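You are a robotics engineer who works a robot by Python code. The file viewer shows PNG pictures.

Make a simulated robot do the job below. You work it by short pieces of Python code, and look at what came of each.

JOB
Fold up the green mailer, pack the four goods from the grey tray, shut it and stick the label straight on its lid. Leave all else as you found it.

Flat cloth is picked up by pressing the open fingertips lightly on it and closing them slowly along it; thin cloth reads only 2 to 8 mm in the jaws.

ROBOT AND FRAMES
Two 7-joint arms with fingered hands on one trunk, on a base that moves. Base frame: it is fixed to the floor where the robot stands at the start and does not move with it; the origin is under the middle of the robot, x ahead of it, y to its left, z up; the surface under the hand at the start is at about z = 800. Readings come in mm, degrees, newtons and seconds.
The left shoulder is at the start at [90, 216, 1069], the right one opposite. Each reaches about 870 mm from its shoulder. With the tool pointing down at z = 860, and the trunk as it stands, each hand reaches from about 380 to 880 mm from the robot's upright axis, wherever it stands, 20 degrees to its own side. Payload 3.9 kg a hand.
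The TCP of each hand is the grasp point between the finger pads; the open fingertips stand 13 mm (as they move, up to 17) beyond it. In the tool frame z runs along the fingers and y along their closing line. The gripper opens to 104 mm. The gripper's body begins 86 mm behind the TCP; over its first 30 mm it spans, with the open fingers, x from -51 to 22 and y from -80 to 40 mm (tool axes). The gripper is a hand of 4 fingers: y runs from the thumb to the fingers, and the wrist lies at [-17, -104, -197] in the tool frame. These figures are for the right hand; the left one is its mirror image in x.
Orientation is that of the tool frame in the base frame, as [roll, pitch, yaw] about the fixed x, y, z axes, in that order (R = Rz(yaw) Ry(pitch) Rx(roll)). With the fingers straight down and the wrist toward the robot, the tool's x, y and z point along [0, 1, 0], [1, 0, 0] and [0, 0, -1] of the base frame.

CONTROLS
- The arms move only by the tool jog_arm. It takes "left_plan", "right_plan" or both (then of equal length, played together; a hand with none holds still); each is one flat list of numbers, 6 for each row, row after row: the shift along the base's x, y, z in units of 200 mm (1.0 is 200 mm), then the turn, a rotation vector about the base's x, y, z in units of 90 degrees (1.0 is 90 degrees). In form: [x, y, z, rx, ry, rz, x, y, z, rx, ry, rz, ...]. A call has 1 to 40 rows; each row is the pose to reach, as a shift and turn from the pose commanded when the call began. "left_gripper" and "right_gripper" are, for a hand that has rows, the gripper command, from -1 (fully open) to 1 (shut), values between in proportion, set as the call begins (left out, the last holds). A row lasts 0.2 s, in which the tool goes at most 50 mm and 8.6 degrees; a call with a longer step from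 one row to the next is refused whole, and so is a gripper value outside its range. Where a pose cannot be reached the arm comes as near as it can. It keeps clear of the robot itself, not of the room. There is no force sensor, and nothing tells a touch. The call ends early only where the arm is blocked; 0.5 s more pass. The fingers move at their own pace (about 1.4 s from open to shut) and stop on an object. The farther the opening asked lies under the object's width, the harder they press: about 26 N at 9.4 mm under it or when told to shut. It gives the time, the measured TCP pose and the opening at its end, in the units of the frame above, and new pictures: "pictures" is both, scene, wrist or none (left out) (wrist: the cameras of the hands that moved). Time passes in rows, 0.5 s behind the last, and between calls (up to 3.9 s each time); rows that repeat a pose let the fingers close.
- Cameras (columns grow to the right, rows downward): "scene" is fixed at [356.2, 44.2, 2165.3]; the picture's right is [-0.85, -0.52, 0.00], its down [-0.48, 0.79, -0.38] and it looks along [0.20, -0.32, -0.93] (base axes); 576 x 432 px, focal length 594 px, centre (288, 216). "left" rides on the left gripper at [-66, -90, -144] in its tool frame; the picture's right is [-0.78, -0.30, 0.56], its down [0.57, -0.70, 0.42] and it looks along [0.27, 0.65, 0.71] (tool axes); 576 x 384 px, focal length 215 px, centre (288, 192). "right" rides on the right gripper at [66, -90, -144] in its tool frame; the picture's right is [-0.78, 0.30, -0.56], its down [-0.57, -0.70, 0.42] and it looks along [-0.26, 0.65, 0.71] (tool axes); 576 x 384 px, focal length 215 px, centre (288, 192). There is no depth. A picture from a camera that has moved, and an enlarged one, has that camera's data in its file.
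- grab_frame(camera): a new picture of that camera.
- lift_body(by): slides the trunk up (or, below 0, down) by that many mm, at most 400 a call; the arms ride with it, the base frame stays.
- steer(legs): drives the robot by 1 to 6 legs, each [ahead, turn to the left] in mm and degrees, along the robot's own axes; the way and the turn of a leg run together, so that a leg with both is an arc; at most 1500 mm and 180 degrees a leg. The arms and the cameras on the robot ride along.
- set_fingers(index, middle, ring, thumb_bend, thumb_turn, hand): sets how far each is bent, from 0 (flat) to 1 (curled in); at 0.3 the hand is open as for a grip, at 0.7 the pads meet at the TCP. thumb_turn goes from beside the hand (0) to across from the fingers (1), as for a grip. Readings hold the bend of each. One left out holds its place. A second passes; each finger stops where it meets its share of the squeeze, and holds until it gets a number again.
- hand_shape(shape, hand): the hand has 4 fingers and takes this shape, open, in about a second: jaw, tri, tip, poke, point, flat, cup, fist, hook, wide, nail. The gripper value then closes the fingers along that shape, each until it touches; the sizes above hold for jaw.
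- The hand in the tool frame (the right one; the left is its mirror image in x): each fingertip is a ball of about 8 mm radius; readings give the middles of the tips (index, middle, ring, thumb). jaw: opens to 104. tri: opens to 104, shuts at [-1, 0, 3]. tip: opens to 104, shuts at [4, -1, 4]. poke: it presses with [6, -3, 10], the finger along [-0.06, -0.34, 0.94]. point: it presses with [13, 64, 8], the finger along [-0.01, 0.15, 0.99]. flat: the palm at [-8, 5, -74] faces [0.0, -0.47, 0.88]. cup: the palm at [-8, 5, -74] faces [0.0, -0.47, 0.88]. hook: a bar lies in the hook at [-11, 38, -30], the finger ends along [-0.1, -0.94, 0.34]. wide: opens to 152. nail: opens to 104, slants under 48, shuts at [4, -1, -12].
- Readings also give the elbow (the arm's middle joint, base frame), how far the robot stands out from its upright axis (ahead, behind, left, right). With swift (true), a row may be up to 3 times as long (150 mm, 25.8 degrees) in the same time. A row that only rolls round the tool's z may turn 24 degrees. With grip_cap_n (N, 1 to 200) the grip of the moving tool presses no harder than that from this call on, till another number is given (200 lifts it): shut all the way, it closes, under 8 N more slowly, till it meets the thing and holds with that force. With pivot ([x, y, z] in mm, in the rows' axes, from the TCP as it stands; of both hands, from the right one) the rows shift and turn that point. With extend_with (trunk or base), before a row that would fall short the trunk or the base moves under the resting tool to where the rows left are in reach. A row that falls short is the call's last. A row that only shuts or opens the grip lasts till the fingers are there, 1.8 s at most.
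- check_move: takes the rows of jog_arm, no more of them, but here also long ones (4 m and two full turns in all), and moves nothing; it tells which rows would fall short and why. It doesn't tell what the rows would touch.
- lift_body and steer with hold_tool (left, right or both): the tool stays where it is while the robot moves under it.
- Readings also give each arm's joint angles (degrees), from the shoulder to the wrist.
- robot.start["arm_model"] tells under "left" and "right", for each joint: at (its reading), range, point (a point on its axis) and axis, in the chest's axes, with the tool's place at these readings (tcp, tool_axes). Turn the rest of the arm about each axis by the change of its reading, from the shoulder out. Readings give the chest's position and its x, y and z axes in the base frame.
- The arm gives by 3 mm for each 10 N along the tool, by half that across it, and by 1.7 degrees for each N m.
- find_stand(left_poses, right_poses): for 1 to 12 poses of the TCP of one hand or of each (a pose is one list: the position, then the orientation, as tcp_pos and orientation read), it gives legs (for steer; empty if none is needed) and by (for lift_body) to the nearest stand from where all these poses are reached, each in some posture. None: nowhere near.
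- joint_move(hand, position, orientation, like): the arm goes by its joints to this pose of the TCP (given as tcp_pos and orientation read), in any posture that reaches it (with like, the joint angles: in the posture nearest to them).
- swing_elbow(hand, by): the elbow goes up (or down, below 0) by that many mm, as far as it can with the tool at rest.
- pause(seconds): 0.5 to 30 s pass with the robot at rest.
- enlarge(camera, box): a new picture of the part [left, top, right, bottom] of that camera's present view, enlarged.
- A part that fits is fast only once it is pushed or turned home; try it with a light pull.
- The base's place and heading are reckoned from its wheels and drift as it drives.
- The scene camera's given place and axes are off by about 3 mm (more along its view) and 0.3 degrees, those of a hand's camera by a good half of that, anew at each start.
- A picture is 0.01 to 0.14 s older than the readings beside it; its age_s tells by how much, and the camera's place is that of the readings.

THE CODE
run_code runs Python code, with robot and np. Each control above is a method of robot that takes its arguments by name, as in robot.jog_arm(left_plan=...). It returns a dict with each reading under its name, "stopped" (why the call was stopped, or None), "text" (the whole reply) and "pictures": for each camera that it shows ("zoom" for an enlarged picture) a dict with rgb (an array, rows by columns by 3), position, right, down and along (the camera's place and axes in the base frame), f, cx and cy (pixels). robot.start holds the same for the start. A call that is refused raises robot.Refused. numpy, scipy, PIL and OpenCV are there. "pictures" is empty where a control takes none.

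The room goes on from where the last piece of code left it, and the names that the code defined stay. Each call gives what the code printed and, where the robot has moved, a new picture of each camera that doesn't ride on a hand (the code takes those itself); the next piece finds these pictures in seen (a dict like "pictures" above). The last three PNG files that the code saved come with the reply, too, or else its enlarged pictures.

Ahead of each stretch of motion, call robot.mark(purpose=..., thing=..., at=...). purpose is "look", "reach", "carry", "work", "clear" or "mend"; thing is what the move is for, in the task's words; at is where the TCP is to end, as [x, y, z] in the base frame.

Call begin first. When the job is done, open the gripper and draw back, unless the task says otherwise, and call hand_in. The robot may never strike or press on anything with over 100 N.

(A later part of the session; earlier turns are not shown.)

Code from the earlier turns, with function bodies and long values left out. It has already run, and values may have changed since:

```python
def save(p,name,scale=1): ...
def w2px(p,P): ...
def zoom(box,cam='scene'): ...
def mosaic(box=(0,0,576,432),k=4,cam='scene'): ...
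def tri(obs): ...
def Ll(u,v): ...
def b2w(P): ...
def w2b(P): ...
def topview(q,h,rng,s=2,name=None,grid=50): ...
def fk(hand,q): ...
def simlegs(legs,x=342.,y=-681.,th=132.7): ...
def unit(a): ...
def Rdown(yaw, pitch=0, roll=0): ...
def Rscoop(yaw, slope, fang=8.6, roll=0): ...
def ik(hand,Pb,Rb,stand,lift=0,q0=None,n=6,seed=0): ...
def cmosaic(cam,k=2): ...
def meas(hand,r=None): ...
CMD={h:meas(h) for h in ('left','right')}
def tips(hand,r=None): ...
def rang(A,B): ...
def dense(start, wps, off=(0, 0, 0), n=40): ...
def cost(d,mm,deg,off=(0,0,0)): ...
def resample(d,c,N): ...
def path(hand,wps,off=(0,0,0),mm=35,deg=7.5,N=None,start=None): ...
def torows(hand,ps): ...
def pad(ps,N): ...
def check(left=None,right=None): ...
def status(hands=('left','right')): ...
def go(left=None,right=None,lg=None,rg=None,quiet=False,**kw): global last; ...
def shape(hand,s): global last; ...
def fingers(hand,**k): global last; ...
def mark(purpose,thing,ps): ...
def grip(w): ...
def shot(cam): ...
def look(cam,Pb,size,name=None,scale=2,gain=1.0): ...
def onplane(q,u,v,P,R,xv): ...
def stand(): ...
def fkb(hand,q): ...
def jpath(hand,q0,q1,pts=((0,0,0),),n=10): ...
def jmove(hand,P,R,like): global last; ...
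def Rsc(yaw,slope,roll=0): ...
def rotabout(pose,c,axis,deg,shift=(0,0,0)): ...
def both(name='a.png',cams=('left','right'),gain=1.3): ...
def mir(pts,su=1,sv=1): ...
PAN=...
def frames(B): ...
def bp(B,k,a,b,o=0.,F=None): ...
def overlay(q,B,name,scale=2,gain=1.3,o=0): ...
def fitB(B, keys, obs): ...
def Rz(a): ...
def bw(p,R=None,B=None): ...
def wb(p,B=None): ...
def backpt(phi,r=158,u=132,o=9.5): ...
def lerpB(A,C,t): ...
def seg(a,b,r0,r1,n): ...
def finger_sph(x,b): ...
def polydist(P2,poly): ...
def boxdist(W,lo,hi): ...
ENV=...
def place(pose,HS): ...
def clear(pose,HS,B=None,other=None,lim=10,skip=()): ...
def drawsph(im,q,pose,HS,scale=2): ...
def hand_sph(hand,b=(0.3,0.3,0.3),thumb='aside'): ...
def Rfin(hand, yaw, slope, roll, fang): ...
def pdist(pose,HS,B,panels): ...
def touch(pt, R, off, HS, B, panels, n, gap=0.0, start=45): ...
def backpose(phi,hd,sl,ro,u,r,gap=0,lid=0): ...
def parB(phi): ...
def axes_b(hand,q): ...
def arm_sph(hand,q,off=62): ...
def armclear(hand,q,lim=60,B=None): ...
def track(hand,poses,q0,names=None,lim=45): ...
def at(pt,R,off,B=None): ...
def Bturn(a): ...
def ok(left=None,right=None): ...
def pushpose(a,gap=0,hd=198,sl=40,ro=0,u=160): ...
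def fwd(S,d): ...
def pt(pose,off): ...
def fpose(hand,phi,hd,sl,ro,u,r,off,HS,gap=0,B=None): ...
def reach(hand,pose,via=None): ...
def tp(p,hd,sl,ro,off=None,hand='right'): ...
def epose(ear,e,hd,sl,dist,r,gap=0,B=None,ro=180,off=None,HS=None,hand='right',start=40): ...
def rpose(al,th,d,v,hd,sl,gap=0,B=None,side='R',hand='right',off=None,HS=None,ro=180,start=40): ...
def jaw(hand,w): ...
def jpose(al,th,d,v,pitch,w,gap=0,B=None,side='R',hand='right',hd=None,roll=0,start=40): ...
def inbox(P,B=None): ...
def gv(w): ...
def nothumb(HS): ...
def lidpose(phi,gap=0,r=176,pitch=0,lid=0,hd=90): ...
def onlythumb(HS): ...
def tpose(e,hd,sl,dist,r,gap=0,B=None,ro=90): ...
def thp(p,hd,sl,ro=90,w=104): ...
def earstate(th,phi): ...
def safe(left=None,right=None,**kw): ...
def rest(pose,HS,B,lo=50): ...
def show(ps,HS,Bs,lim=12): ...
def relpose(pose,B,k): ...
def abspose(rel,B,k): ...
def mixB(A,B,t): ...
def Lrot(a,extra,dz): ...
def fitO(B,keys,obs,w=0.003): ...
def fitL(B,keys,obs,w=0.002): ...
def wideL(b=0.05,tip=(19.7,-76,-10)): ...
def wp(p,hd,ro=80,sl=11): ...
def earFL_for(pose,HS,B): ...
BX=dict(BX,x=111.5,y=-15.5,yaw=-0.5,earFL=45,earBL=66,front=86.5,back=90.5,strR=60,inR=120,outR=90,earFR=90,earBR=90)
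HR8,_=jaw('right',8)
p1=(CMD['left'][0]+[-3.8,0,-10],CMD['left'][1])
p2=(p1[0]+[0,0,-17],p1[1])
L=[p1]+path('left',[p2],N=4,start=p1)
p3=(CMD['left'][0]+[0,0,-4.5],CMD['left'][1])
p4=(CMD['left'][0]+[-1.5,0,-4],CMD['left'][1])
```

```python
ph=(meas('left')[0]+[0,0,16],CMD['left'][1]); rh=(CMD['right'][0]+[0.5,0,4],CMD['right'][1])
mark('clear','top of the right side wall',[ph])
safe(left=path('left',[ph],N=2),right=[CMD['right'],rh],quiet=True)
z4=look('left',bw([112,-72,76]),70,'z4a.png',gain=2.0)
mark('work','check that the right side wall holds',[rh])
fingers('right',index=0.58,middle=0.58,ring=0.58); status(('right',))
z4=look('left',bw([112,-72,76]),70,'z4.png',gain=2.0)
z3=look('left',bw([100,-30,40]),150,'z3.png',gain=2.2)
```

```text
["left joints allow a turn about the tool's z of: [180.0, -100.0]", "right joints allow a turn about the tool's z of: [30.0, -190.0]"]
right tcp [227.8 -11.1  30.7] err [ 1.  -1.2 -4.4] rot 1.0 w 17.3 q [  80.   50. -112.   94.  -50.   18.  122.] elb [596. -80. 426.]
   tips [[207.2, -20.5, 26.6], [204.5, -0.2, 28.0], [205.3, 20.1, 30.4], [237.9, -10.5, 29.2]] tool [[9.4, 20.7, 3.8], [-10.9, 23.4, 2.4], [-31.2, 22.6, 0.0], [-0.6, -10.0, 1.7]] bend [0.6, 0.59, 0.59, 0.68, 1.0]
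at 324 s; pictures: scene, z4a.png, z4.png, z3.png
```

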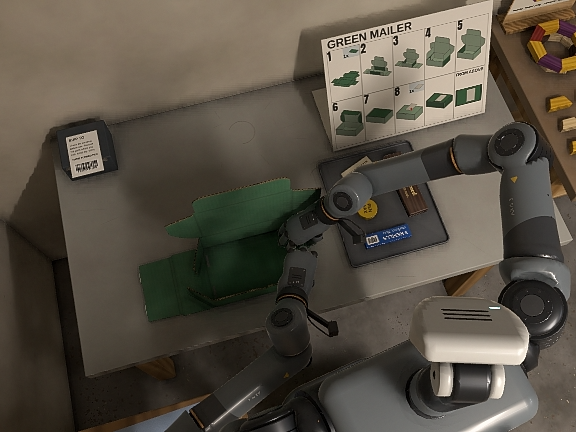

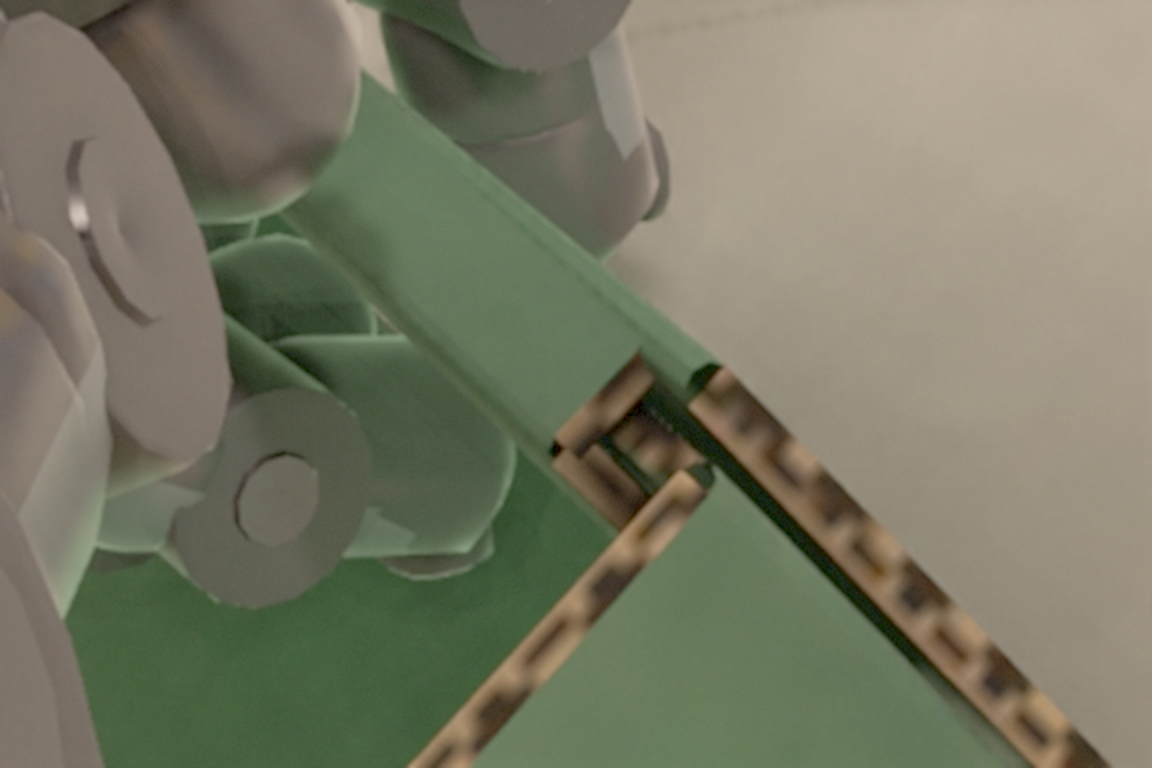

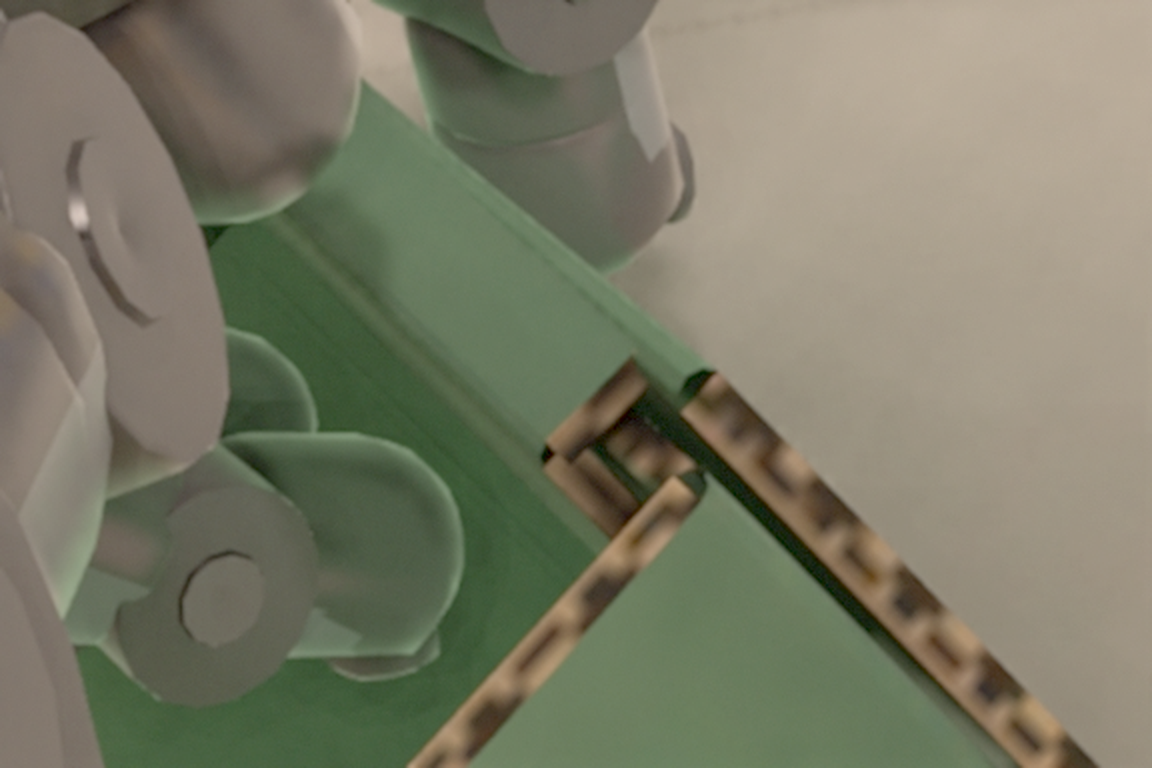

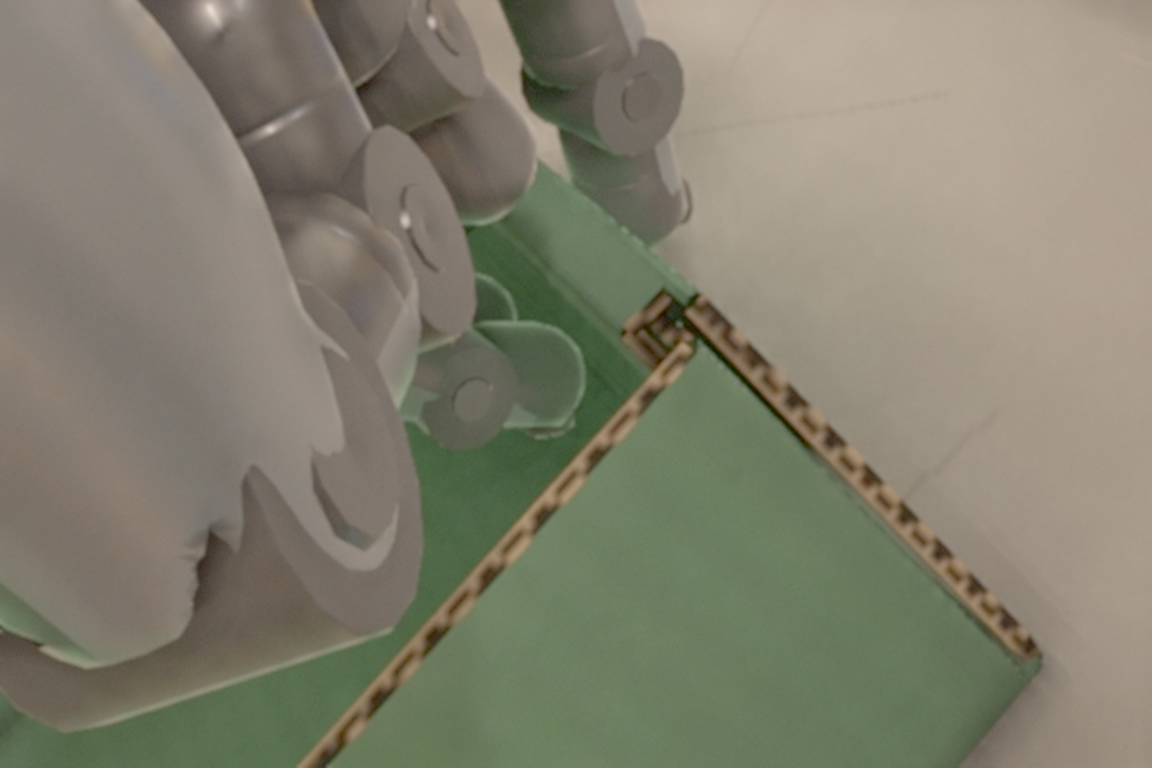

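```python
BX=dict(BX,x=112,y=-16,yaw=-0.5,strR=90,inR=90,front=86.5,back=89.5)
S,N=nothumb(hand_sph('left',(0.76,0.97,0.97),50)); s=seg((-4,-36,-104),(-4,-44,-58),20,13,4)+seg((-4,-44,-58),(-7,-3,-40),12,8.5,4)[1:]
HP=(np.vstack([S,np.array(s,float)]),list(N)+['thumb']*len(s)); PT=np.array([-7,0,3.])
print(HP[0][:9].round())
def earpk(ear,e,d,hd,pit,r=48,gap=0,B=None,start=25):
    Bk=dict(B or BX); Bk[ear]=e; F=frames(Bk); sv=1 if ear[-2]=='B' else -1
    p=bp(Bk,ear,-(114.5+d),sv*(75+r)); n=-F[ear][0][:,2]
    pose,dd=touch(p,Rz(Bk['yaw'])@Rdown(hd,pit),PT,HP,Bk,(ear,),n,gap,start)
    return pose,dd,Bk
KF=[(35,50,55,22),(65,50,55,22),(95,50,55,22),(125,50,58,22),(150,50,60,22),(176,50,62,22)]
KB=[(55,50,62,26),(90,50,66,26),(120,50,72,28),(150,50,80,30),(176,50,84,30)]
PF=[];PB=[]
for ear,KK_,PP in (('earFL',KF,PF),('earBL',KB,PB)):
    for k in KK_:
        Bq=dict(BX,earFL=92) if ear=='earBL' else BX
        pose,dd,Bk=earpk(ear,*k,B=Bq); PP.append(pose); print(ear,k,inbox(pt(pose,PT)[0]).round(),dd[1],{a:b for a,b in clear(pose,HP,Bk,lim=10).items() if ear not in a})
track('left',PF[::2]+PB[::2],[8,55,-66,131,-32,-42,72],lim=50)
```

```text
[[-12.  31. -74.  12.]
 [-12.  28. -61.  12.]
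 [-12.  24. -48.  12.]
 [-12.  21. -36.  12.]
 [-12.  14. -27.  11.]
 [-12.   8. -18.  10.]
 [-12.   6. -13.   9.]
 [-12.   5.  -8.   8.]
 [ 11.  33. -72.  12.]]
earFL (35, 50, 55, 22) [-163.  -60.   51.] index/earFL {}
earFL (65, 50, 55, 22) [-149.  -39.   52.] index/earFL {}
earFL (95, 50, 55, 22) [-126.  -27.   53.] index/earFL {}
earFL (125, 50, 58, 22) [-99. -28.  52.] index/earFL {}
earFL (150, 50, 60, 22) [-79. -40.  52.] index/earFL {'thumb/front': 2}
earFL (176, 50, 62, 22) [-66. -51.  51.] middle/earFL {'middle/front': 0, 'thumb/front': 2}
earBL (55, 50, 62, 26) [-157.   44.   50.] index/earBL {}
earBL (90, 50, 66, 26) [-130.   25.   50.] index/earBL {}
earBL (120, 50, 72, 28) [-100.   26.   50.] indextip/earBL {'middle/earFL': 10, 'thumb/earFL': 0}
earBL (150, 50, 80, 30) [-76.  41.  50.] indextip/earBL {'thumb/earFL': 9}
earBL (176, 50, 84, 30) [-65.  64.  50.] indextip/earBL {'index/back': 4, 'indextip/back': 4, 'middle/back': 6, 'ring/back': 8, 'index/lid': 1, 'middle/lid': 5, 'ring/lid': 6, 'ring/dustL': 6}
0 0.0 [-21.  80. -24. 111. -17.  16.  67.] elb [-221. -501.  359.] wr [-170. -200.  196.] {}
1 0.0 [ -8.  78. -35. 111. -22.  11.  75.] elb [-224. -467.  346.] wr [-133. -168.  198.] {}
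2 0.0 [ -8.  77. -38. 118. -36.  -1.  89.] elb [-220. -471.  336.] wr [ -74. -191.  198.] {}
3 0.0 [  4.  73. -42. 103.  -4.   7.  62.] elb [-218. -431.  319.] wr [-152. -118.  183.] {}
4 0.0 [ -6.  63. -35. 111. -29.  -9.  79.] elb [-193. -465.  274.] wr [ -70. -158.  177.] {'fore/table2': 44}
5 0.0 [ -2.  49. -39. 111. -30. -28.  74.] elb [-151. -444.  217.] wr [   2. -138.  170.] {'fore/table2': 27}
at 324 s; pictures: none, as the robot has not moved
```

```python
import inspect
print(PAN.keys()); print(ENV)
z=look('scene',(80,-16,30),150,'s.png'); 
q=shot('left'); save(q,'l.png',2)
q=shot('right'); save(q,'r.png',2)
status()
```

```text
dict_keys(['base', 'front', 'back', 'lid', 'tuck', 'earFR', 'earBR', 'dustR', 'outR', 'strR', 'inR', 'earFL', 'earBL', 'dustL', 'outL', 'strL', 'inL'])
{'table': ([-322, -164, -30], [872, 465, 0]), 'table2': ([-700, -1200, -100], [7, -287, 66]), 'tray': ([326, -92, 0], [582, 200, 14]), 'goods': ([372, -56, 0], [558, 185, 36]), 'sheet': ([380, 225, 0], [810, 430, 290]), 'disp': ([-285, 325, 0], [-160, 440, 80])}
left tcp [216.1 -75.7 101.5] err [ 2.   0.8 -0.5] rot 0.1 w 0.0 q [ 10.  55. -66. 135. -27. -47.  68.] elb [-171. -407.  244.]
   tips [[223.4, -77.3, 98.8], [197.6, -91.4, 141.7], [176.8, -89.5, 147.3], [213.5, -97.3, 136.1]] tool [[-7.3, 0.2, 3.1], [10.4, -3.0, -45.7], [30.1, -6.9, -53.7], [-6.5, -4.2, -40.2]] bend [0.71, 0.93, 0.95, 1.0, 1.0]
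right tcp [227.8 -11.1  30.7] err [ 1.  -1.2 -4.4] rot 1.0 w 17.3 q [  80.   50. -112.   94.  -50.   18.  122.] elb [596. -80. 426.]
   tips [[207.2, -20.5, 26.6], [204.5, -0.2, 28.0], [205.3, 20.1, 30.4], [237.9, -10.5, 29.2]] tool [[9.4, 20.7, 3.8], [-10.9, 23.4, 2.4], [-31.2, 22.6, 0.0], [-0.6, -10.0, 1.7]] bend [0.6, 0.59, 0.59, 0.68, 1.0]
at 324 s; pictures: s.png, l.png, r.png
```

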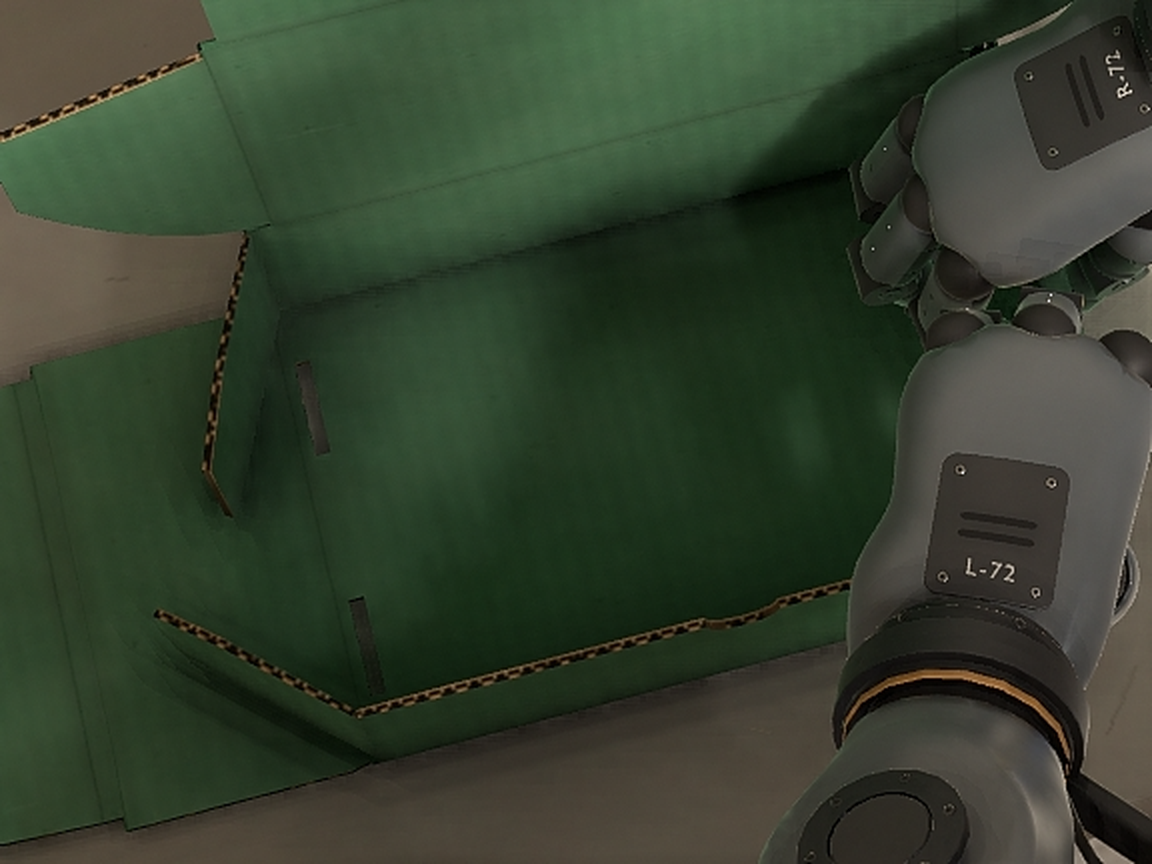

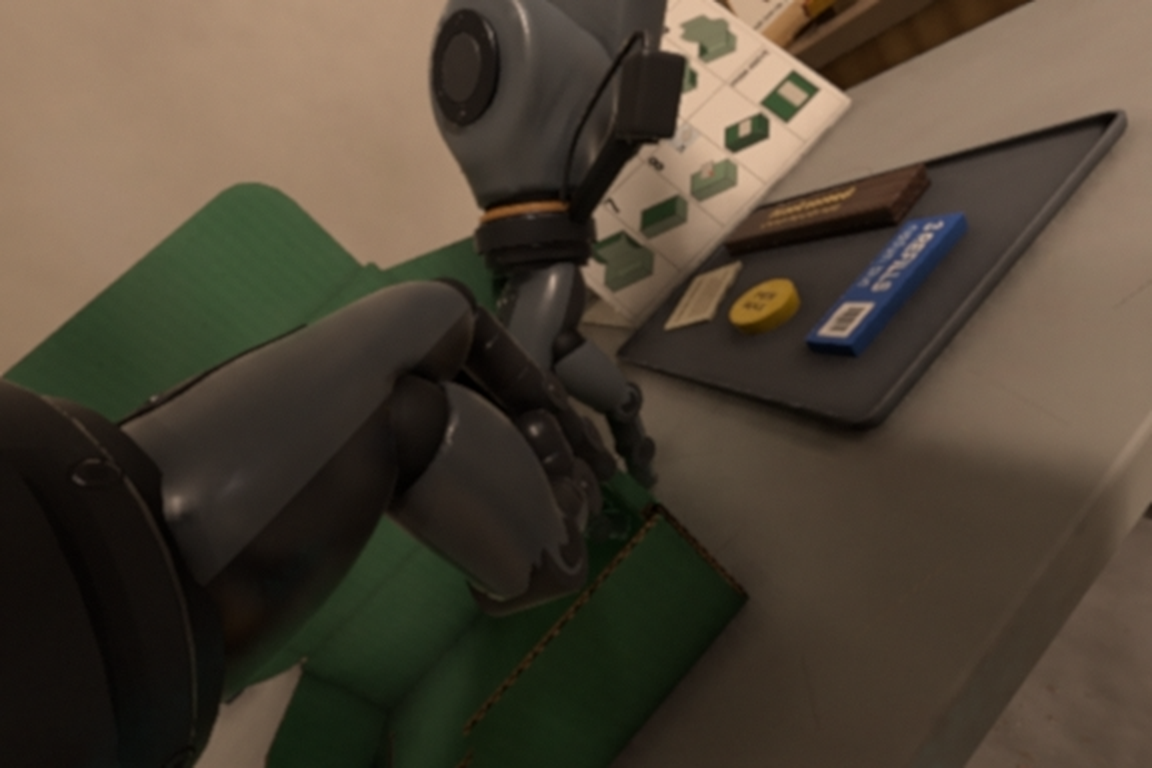

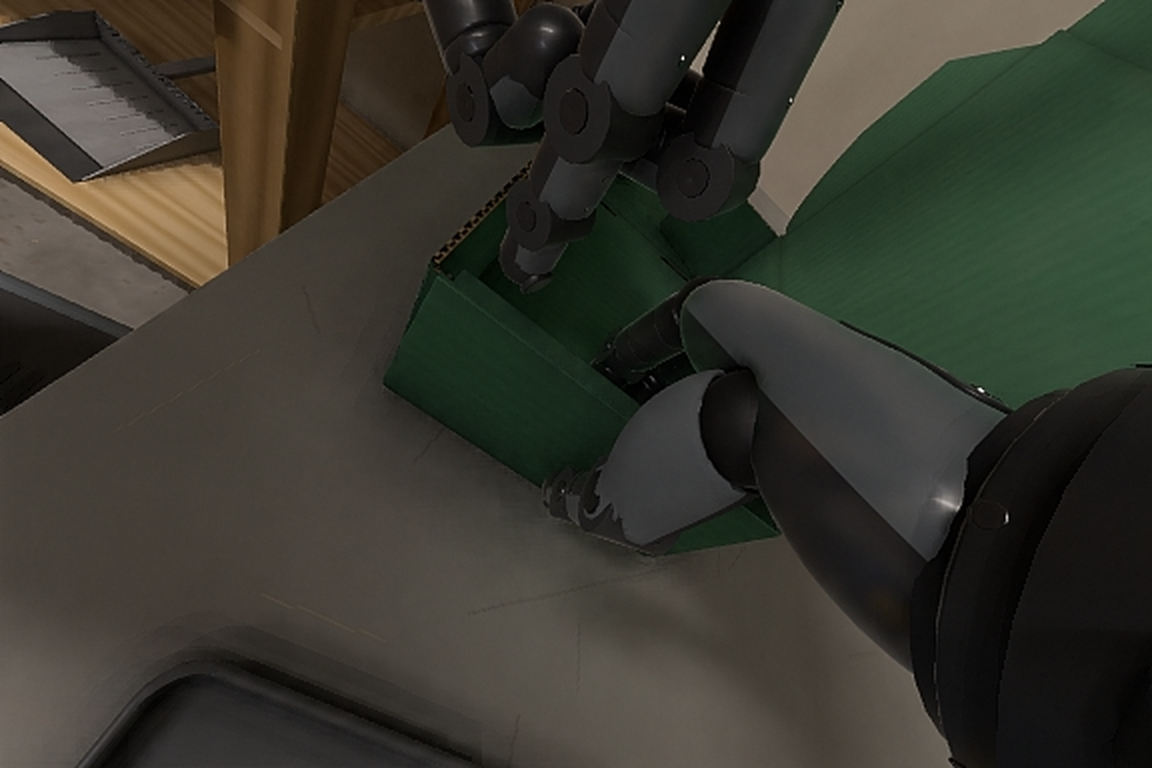

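```python
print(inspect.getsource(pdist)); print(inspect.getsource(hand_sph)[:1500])
def rep(ear,keys,B):
    out=[]
    for k in keys:
        e,d,hd,pit,r=k
        p,dd,Bk=earpk(ear,e,d,hd,pit,r,B=B)
        print(k,'tip',inbox(pt(p,PT)[0]).round(),dd,clear(p,HP,Bk,lim=12,skip=(ear,)))
        out.append(p)
    return out
KF=[(45,50,55,22,50),(70,50,55,22,50),(95,50,55,20,52),(125,50,58,16,55),(150,50,60,12,57),(168,50,62,10,57),(177,50,62,8,57)]
PF=rep('earFL',KF,BX)
B2=dict(BX); B2['earFL']=97
KB=[(64,50,62,26,52),(90,50,66,26,54),(120,50,72,26,55),(150,50,80,28,55),(168,50,84,30,55),(177,50,84,30,55)]
PB=rep('earBL',KB,B2)
print(PAN['earFL'],PAN['earBL'])
```

```text
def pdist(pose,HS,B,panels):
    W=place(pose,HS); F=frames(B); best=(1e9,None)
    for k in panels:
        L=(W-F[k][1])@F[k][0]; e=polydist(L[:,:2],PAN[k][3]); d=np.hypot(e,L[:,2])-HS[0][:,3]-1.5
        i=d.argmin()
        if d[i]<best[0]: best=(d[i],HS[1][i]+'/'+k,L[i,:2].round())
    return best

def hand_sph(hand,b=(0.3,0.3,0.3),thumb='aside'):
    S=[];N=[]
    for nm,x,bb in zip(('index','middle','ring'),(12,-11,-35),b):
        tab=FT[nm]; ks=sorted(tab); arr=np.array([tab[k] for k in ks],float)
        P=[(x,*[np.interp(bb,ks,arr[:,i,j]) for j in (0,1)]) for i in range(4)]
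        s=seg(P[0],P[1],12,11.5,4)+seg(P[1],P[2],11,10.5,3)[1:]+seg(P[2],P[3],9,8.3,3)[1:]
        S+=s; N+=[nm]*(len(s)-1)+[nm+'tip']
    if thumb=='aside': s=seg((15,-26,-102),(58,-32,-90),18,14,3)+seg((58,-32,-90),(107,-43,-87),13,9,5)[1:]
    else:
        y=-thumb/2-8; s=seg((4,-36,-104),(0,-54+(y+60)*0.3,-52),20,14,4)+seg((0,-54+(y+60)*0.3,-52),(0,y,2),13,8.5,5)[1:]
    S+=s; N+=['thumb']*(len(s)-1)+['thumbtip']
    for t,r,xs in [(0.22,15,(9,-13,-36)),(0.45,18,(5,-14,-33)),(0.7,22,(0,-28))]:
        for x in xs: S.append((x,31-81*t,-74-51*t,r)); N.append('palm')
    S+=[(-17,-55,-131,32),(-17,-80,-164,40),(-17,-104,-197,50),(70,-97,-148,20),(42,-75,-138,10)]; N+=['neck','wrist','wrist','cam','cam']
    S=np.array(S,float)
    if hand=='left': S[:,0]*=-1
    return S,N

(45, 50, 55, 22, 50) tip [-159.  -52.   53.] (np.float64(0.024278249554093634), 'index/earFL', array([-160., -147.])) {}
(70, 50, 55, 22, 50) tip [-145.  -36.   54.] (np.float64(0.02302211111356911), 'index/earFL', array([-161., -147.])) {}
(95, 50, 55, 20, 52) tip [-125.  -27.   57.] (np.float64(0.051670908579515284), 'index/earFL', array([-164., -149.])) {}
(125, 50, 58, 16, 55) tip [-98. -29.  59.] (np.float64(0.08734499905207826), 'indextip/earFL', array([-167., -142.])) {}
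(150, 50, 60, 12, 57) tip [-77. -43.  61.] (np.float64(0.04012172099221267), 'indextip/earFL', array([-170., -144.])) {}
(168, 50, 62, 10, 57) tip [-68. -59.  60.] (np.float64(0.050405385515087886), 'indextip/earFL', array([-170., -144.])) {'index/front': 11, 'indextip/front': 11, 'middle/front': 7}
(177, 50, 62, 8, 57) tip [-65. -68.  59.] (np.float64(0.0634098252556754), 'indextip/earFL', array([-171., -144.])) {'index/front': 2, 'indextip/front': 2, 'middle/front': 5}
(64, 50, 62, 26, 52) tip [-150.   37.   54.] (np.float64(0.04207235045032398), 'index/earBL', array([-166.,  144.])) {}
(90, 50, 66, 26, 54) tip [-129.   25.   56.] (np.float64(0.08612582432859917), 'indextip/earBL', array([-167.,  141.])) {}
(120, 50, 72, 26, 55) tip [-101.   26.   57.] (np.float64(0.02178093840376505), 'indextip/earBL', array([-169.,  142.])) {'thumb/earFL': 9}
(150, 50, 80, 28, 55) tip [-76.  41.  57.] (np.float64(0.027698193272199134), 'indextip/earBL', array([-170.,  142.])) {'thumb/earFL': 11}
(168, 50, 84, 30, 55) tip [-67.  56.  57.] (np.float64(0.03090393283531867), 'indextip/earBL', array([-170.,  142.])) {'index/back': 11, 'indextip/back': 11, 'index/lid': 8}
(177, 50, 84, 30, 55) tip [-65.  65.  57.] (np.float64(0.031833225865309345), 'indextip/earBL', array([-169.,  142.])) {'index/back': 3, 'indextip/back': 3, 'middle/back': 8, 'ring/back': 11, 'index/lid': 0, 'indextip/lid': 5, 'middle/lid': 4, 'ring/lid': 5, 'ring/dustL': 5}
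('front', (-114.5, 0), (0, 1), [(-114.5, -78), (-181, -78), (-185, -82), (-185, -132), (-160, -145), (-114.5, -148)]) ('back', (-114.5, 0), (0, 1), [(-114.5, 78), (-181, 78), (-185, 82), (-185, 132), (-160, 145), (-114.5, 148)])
at 324 s; pictures: none, as the robot has not moved
```

```python
KF=[(30,44,55,22,52),(45,44,55,22,50),(70,44,55,22,50),(95,44,55,20,52),(125,44,58,16,54),(150,44,60,12,56),(168,44,62,10,56),(176,44,62,8,56)]
PF=rep('earFL',KF,BX)
p0=pt(PF[0],PT)
w=[(p0[0]+[60,-5,48],p0[1]),(p0[0]+[8,-2,44],p0[1]),(p0[0]+[0,0,25],p0[1]),p0]
L1=path('left',w,PT,mm=38)
print(len(L1))
for p in L1: print(inbox(pt(p,PT)[0]).round(),clear(p,HP,BX,other=(meas('right'),HR8),lim=14))
L2=path('left',[pt(p,PT) for p in PF[1:]],PT,mm=16,start=L1[-1]); print(len(L2))
print(ok(L1+L2,None))
```

```text
(30, 44, 55, 22, 52) tip [-158.  -66.   54.] (np.float64(0.03990273174864534), 'index/earFL', array([-154., -149.])) {}
(45, 44, 55, 22, 50) tip [-155.  -56.   53.] (np.float64(0.022362422328916054), 'index/earFL', array([-154., -147.])) {}
(70, 44, 55, 22, 50) tip [-144.  -42.   54.] (np.float64(0.092614907177337), 'index/earFL', array([-155., -147.])) {}
(95, 44, 55, 20, 52) tip [-126.  -33.   56.] (np.float64(0.03062802562855005), 'index/earFL', array([-158., -149.])) {}
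(125, 44, 58, 16, 54) tip [-101.  -34.   58.] (np.float64(0.037925810702429175), 'index/earFL', array([-161., -146.])) {}
(150, 44, 60, 12, 56) tip [-83. -46.  59.] (np.float64(0.020473506404906416), 'indextip/earFL', array([-164., -143.])) {}
(168, 44, 62, 10, 56) tip [-74. -59.  59.] (np.float64(0.023988806870878676), 'indextip/earFL', array([-164., -143.])) {'index/front': 10, 'indextip/front': 10, 'middle/front': 6}
(176, 44, 62, 8, 56) tip [-71. -67.  58.] (np.float64(0.03431613372240605), 'indextip/earFL', array([-165., -143.])) {'index/front': 3, 'indextip/front': 4, 'middle/front': 4}
9
[ 76. -63. 100.] {}
[ 42. -64. 100.] {}
[  8. -66. 101.] {}
[-26. -67. 101.] {}
[-60. -69. 102.] {}
[-94. -71. 102.] {}
[-128.  -69.  100.] {}
[-155.  -67.   87.] {}
[-158.  -66.   54.] {'index/earFL': 10, 'indextip/earFL': 11}
8
every row is in reach
at 324 s; pictures: scene
```

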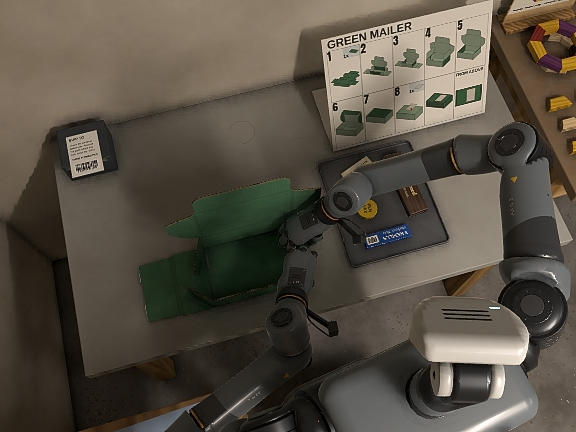

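```python
R0=CMD['right']; print(R0[0])
Rr=[R0]*5+[(R0[0]+[0,0,-z],R0[1]) for z in (1.5,3,4.5,6)]
mark('reach','front-left ear of the green mailer',L1)
safe(left=L1,right=Rr,rg=1,grip_cap_n=200)
z=look('scene',(60,-16,30),150); overlay(z,BX,'s.png')
q=shot('left'); overlay(q,BX,'l.png')
```

```text
[226.86270001  -9.85660951  35.09357225]
["left joints allow a turn about the tool's z of: [280.0, -150.0]", "right joints allow a turn about the tool's z of: [30.0, -360.0]"]
left tcp [-52.2 -78.6  54.6] err [ 1.1 -0.7 -2.3] rot 0.1 w 0.0 q [-23.  76. -20. 111. -26.  18.  75.] elb [-214. -513.  347.]
   tips [[-45.5, -81.7, 51.8], [-72.2, -88.8, 95.8], [-92.1, -82.8, 101.8], [-57.9, -97.8, 90.3]] tool [[-7.3, 0.2, 3.1], [10.4, -3.0, -45.7], [30.1, -6.9, -53.7], [-6.5, -4.2, -40.2]] bend [0.71, 0.93, 0.95, 1.0, 1.0]
right tcp [227.   -9.4  29.2] err [0.1 0.4 0.1] rot 0.7 w 8.9 q [  79.   50. -111.   94.  -49.   19.  120.] elb [597. -81. 422.]
   tips [[214.6, -17.8, 25.9], [215.3, 2.2, 26.3], [215.1, 21.1, 28.6], [234.7, -9.0, 27.1]] tool [[8.4, 12.4, 3.2], [-11.6, 11.7, 2.8], [-30.5, 11.9, 0.4], [-0.4, -7.7, 2.2]] bend [0.68, 0.67, 0.67, 0.69, 1.0]
at 326 s; pictures: scene, s.png, l.png
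```

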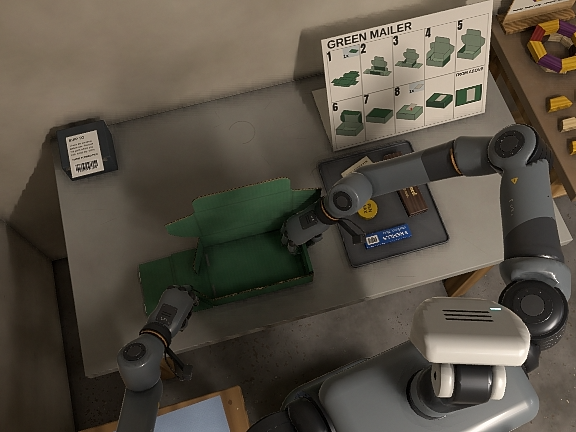

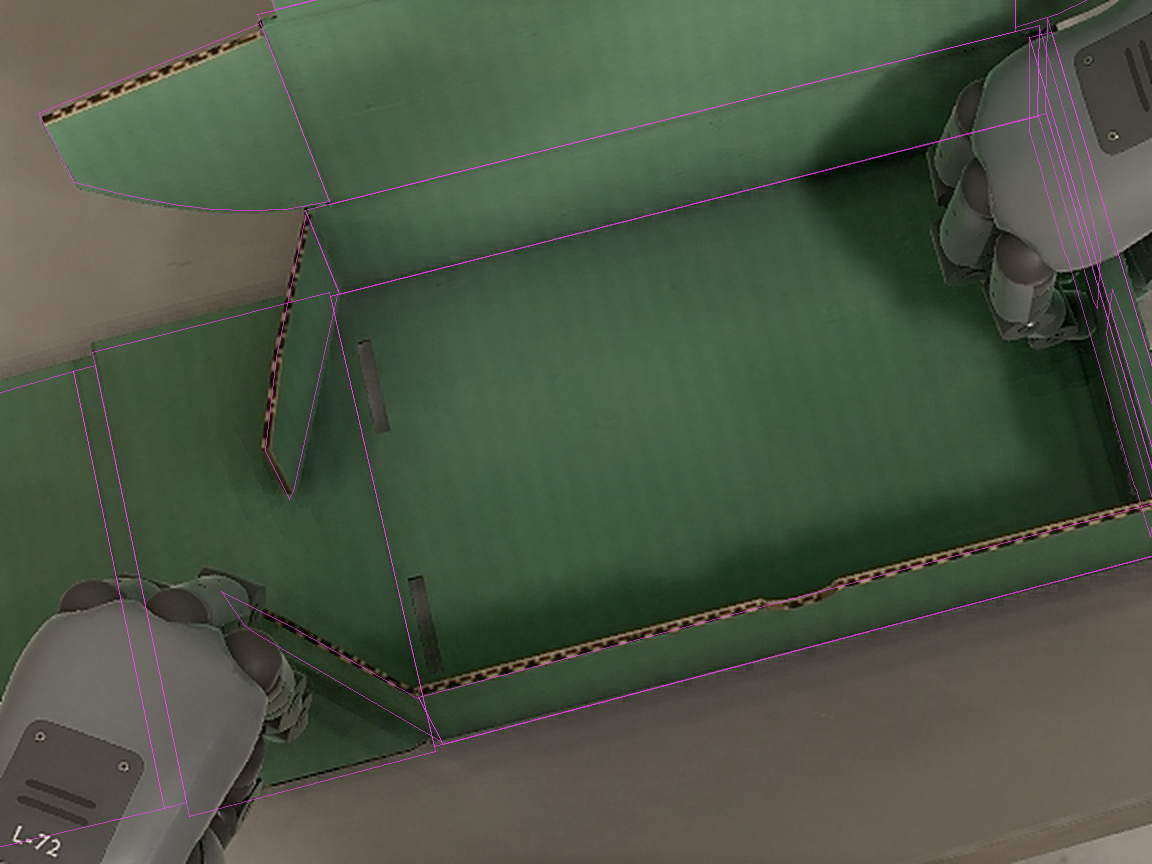

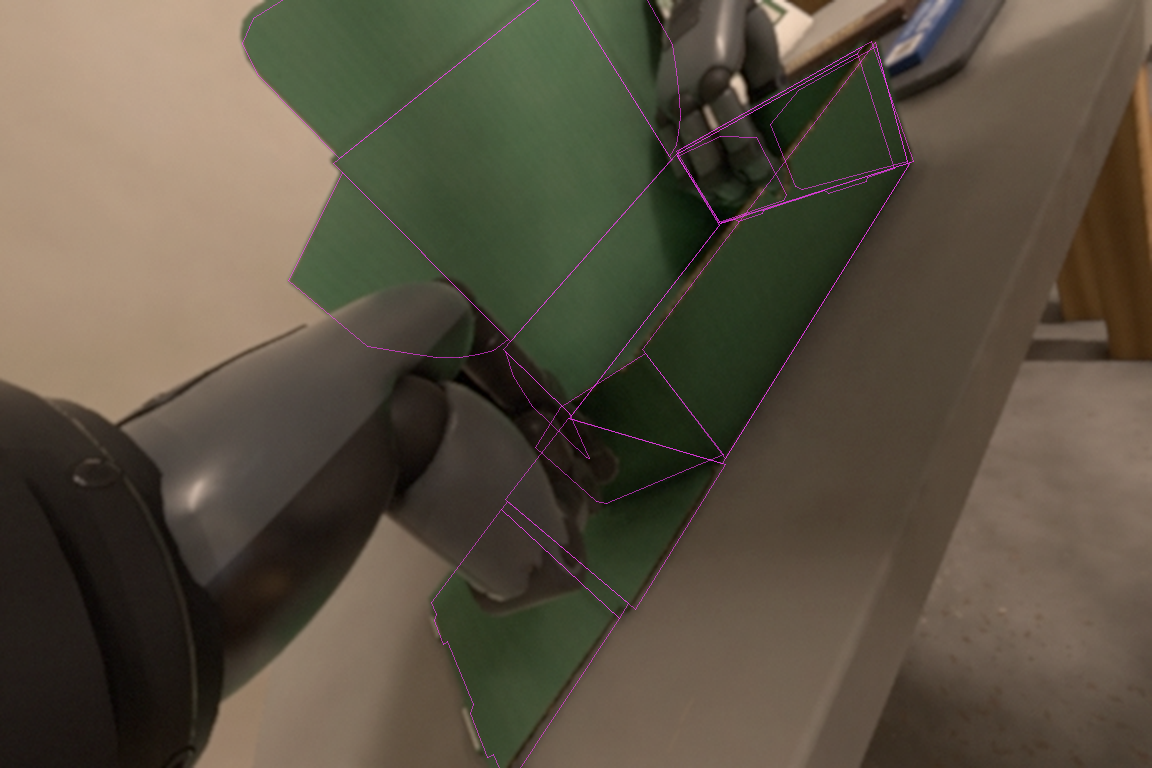

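```python
mark('work','front-left ear of the green mailer',L2)
safe(left=L2)
B3=dict(BX); B3['earFL']=176
z=look('scene',(60,-16,30),150); overlay(z,B3,'s.png')
q=shot('left'); overlay(q,B3,'l.png')
```

```text
["left joints allow a turn about the tool's z of: [310.0, -120.0]"]
left tcp [ 34.8 -79.1  61.6] err [ 1.  -0.2  0.5] rot 0.4 w 0.0 q [ 38.  93. -88. 131. -14. -18.  85.] elb [-235. -400.  431.]
   tips [[40.5, -82.1, 58.7], [21.5, -82.3, 106.5], [1.9, -77.2, 114.0], [37.5, -89.5, 101.1]] tool [[-6.4, -0.3, 2.9], [10.4, -3.0, -45.7], [30.1, -6.9, -53.7], [-7.1, -2.4, -40.2]] bend [0.71, 0.93, 0.95, 1.0, 1.0]
at 328 s; pictures: scene, s.png, l.png
```

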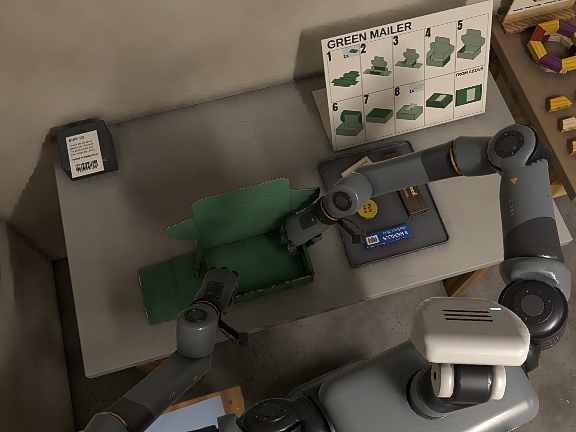

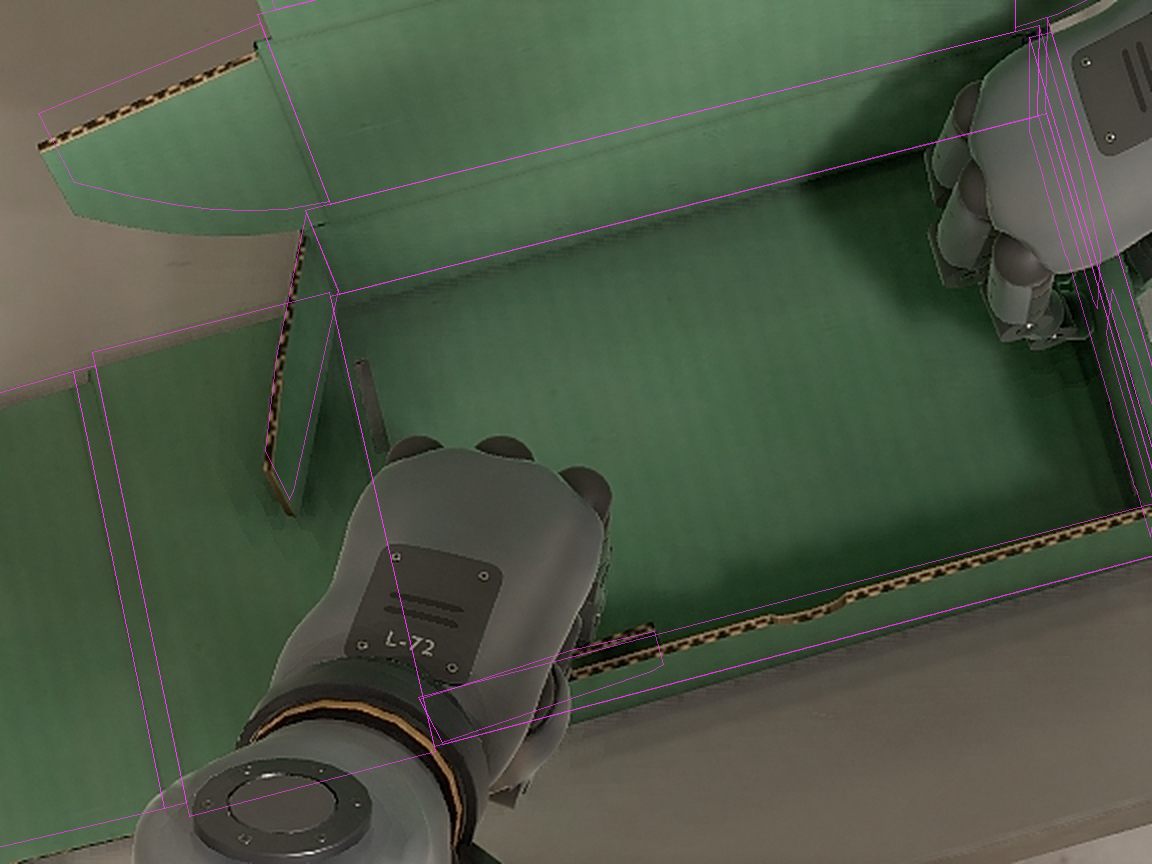

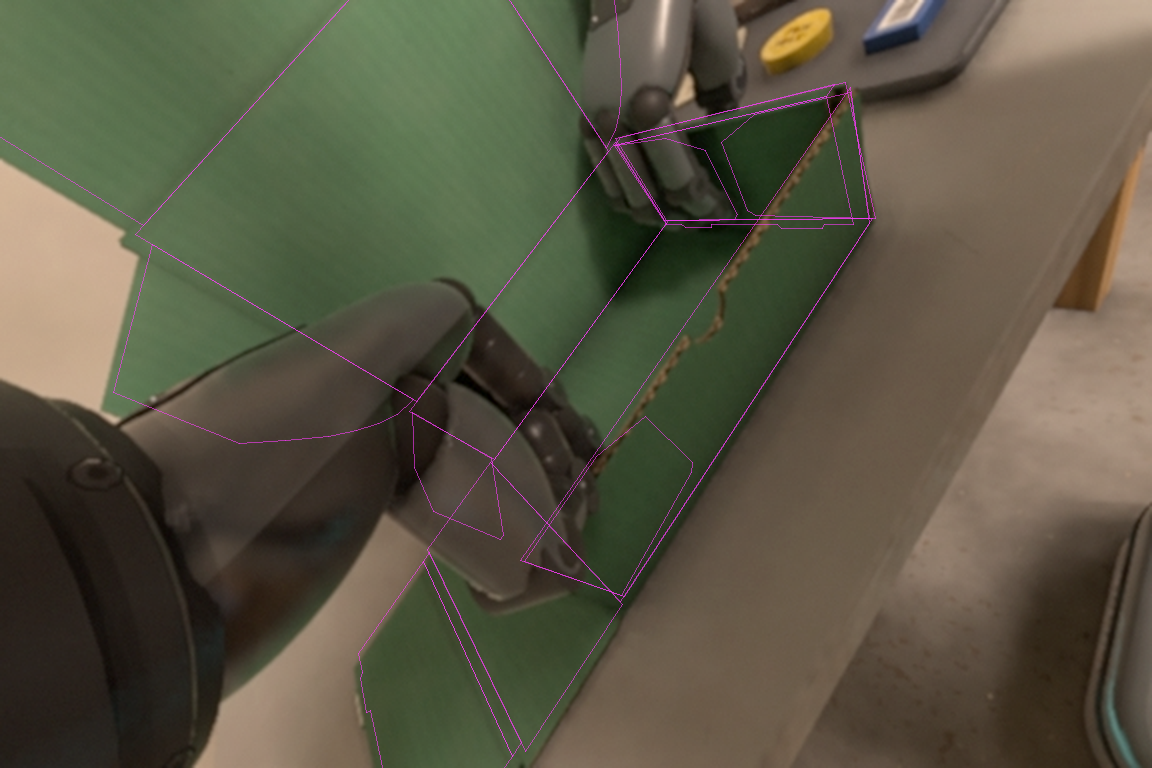

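```python
BX.update(yaw=0.7,y=-18.3,earFL=95)
a=earpk('earFL',150,44,61,11,62)[0]; b=earpk('earFL',122,44,61,14,74,gap=1)[0]
KB=[(50,44,62,24,52),(66,44,62,24,52),(90,44,66,24,54),(120,44,72,24,55),(150,44,80,26,55),(168,44,84,27,55),(177,44,84,27,55),(182,44,84,27,55)]
PB=rep('earBL',KB,BX)
p0=pt(PB[0],PT)
w=[pt(a,PT),pt(b,PT),(bw((-112,-22,96)),Rz(BX['yaw'])@Rdown(62,18)),(p0[0]+[6,-14,44],p0[1]),(p0[0]+[0,0,28],p0[1]),p0]
L1=path('left',w,PT,mm=24)
for p in L1: print(inbox(pt(p,PT)[0]).round(),clear(p,HP,BX,lim=12))
print(ok(L1,None))
```

```text
(50, 44, 62, 24, 52) tip [-155.   52.   54.] (np.float64(0.027118544892381635), 'index/earBL', array([-159.,  149.])) {'index/dustL': 11, 'middle/dustL': 2, 'ring/dustL': 9}
(66, 44, 62, 24, 52) tip [-147.   42.   54.] (np.float64(0.02884142219529906), 'index/earBL', array([-160.,  149.])) {'ring/dustL': 8}
(90, 44, 66, 24, 54) tip [-129.   31.   56.] (np.float64(0.02691178716171727), 'indextip/earBL', array([-161.,  141.])) {}
(120, 44, 72, 24, 55) tip [-104.   31.   57.] (np.float64(0.09469970303254982), 'indextip/earBL', array([-162.,  142.])) {}
(150, 44, 80, 26, 55) tip [-82.  44.  57.] (np.float64(0.022223148060348308), 'indextip/earBL', array([-163.,  142.])) {'thumb/earFL': 11}
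(168, 44, 84, 27, 55) tip [-73.  57.  57.] (np.float64(0.024506024825338812), 'indextip/earBL', array([-164.,  142.])) {'index/back': 10, 'indextip/back': 10, 'index/lid': 6, 'indextip/lid': 12, 'middle/lid': 9, 'ring/lid': 11, 'ring/dustL': 9}
(177, 44, 84, 27, 55) tip [-71.  64.  57.] (np.float64(0.025767932436346896), 'indextip/earBL', array([-163.,  142.])) {'index/back': 2, 'indextip/back': 3, 'middle/back': 7, 'ring/back': 10, 'index/lid': -2, 'indextip/lid': 5, 'middle/lid': 1, 'ring/lid': 3, 'middle/dustL': 9, 'ring/dustL': 1}
(182, 44, 84, 27, 55) tip [-70.  69.  57.] (np.float64(0.02645554876026779), 'indextip/earBL', array([-163.,  142.])) {'index/back': -2, 'indextip/back': -2, 'middle/back': 4, 'ring/back': 7, 'index/lid': -6, 'indextip/lid': 2, 'middle/lid': -3, 'ring/lid': -1, 'middle/dustL': 8, 'ring/dustL': -3}
Traceback (most recent call last):
  File "code214", line 7, in <module>
    L1=path('left',w,PT,mm=24)
  File "code19", line 30, in path
    return resample(d,c,max(N or 1,int(np.ceil(c[-1]))))
  File "code19", line 24, in resample
    for s in np.linspace(0,c[-1],N+1)[1:]:
             ~~~~~~~~~~~^^^^^^^^^^^^^
numpy._core._exceptions._ArrayMemoryError: Unable to allocate 10.5 GiB for an array with shape (1414940329,) and data type float64
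at 328 s; pictures: none, as the robot has not moved
```

```python
KB=[(52,48,62,30,52),(66,48,62,28,52),(90,48,66,26,54),(120,46,72,26,55),(150,46,80,28,55),(168,44,84,31,55),(178,44,84,32,55)]
PB=rep('earBL',KB,BX)
p0=pt(PB[0],PT); Q=Rz(BX['yaw'])
w=[(bw((-80,-49,66)),Q@Rdown(61,11)),(bw((-96,-36,82)),Q@Rdown(61,14)),(bw((-112,-20,97)),Q@Rdown(62,18)),(p0[0]+[10,-18,44],Q@Rdown(62,27)),(p0[0]+[0,-3,28],p0[1]),p0]
L1=path('left',w,PT,mm=24)
for p in L1: print(inbox(pt(p,PT)[0]).round(),clear(p,HP,BX,lim=12))
print(ok(L1,None))
```

```text
(52, 48, 62, 30, 52) tip [-157.   48.   54.] (np.float64(0.05266623058282072), 'index/earBL', array([-165.,  149.])) {}
(66, 48, 62, 28, 52) tip [-148.   38.   54.] (np.float64(0.06529564640005603), 'index/earBL', array([-166.,  149.])) {}
(90, 48, 66, 26, 54) tip [-129.   27.   56.] (np.float64(0.08612582432859739), 'indextip/earBL', array([-165.,  141.])) {}
(120, 46, 72, 26, 55) tip [-103.   29.   57.] (np.float64(0.09720679003311261), 'indextip/earBL', array([-165.,  142.])) {'thumb/earFL': 10}
(150, 46, 80, 28, 55) tip [-80.  43.  57.] (np.float64(0.022856382129413433), 'indextip/earBL', array([-166.,  142.])) {'thumb/earFL': 10}
(168, 44, 84, 31, 55) tip [-73.  58.  57.] (np.float64(0.025842842277800315), 'indextip/earBL', array([-164.,  142.])) {'index/back': 10, 'indextip/back': 10, 'index/lid': 8, 'indextip/lid': 12, 'middle/lid': 12}
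(178, 44, 84, 32, 55) tip [-71.  66.  57.] (np.float64(0.0275810675596162), 'indextip/earBL', array([-163.,  142.])) {'index/back': 2, 'indextip/back': 2, 'middle/back': 7, 'ring/back': 10, 'index/lid': 0, 'indextip/lid': 4, 'middle/lid': 4, 'ring/lid': 6, 'middle/dustL': 11, 'ring/dustL': 4}
[-83. -46.  69.] {}
[-97. -35.  83.] {}
[-111.  -21.   96.] {}
[-124.   -3.   97.] {}
[-137.   16.   98.] {}
[-150.   33.   94.] {}
[-157.   45.   77.] {}
[-157.   48.   54.] {'index/earBL': 11}
every row is in reach
at 328 s; pictures: scene
```

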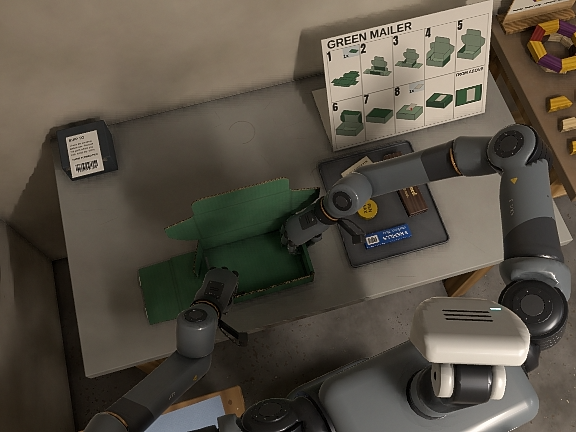

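```python
mark('reach','back-left ear of the green mailer',L1)
safe(left=L1)
z=look('scene',(60,-16,30),150); overlay(z,BX,'s.png')
q=shot('left'); overlay(q,BX,'l.png')
q=shot('right'); overlay(q,BX,'r.png')
```

```text
["left joints allow a turn about the tool's z of: [280.0, -170.0]"]
left tcp [-51.9  30.   56.3] err [ 0.3  0.8 -0. ] rot 0.5 w 0.0 q [ -5.  60. -25.  96. -42.  17.  89.] elb [-187. -458.  267.]
   tips [[-45.7, 28.1, 53.6], [-72.5, 12.3, 94.6], [-93.4, 14.8, 99.7], [-55.9, 6.2, 89.3]] tool [[-6.4, -0.3, 2.9], [10.4, -3.0, -45.7], [30.1, -6.9, -53.7], [-7.2, -3.5, -40.1]] bend [0.71, 0.93, 0.95, 1.0, 1.0]
at 330 s; pictures: scene, s.png, l.png, r.png
```

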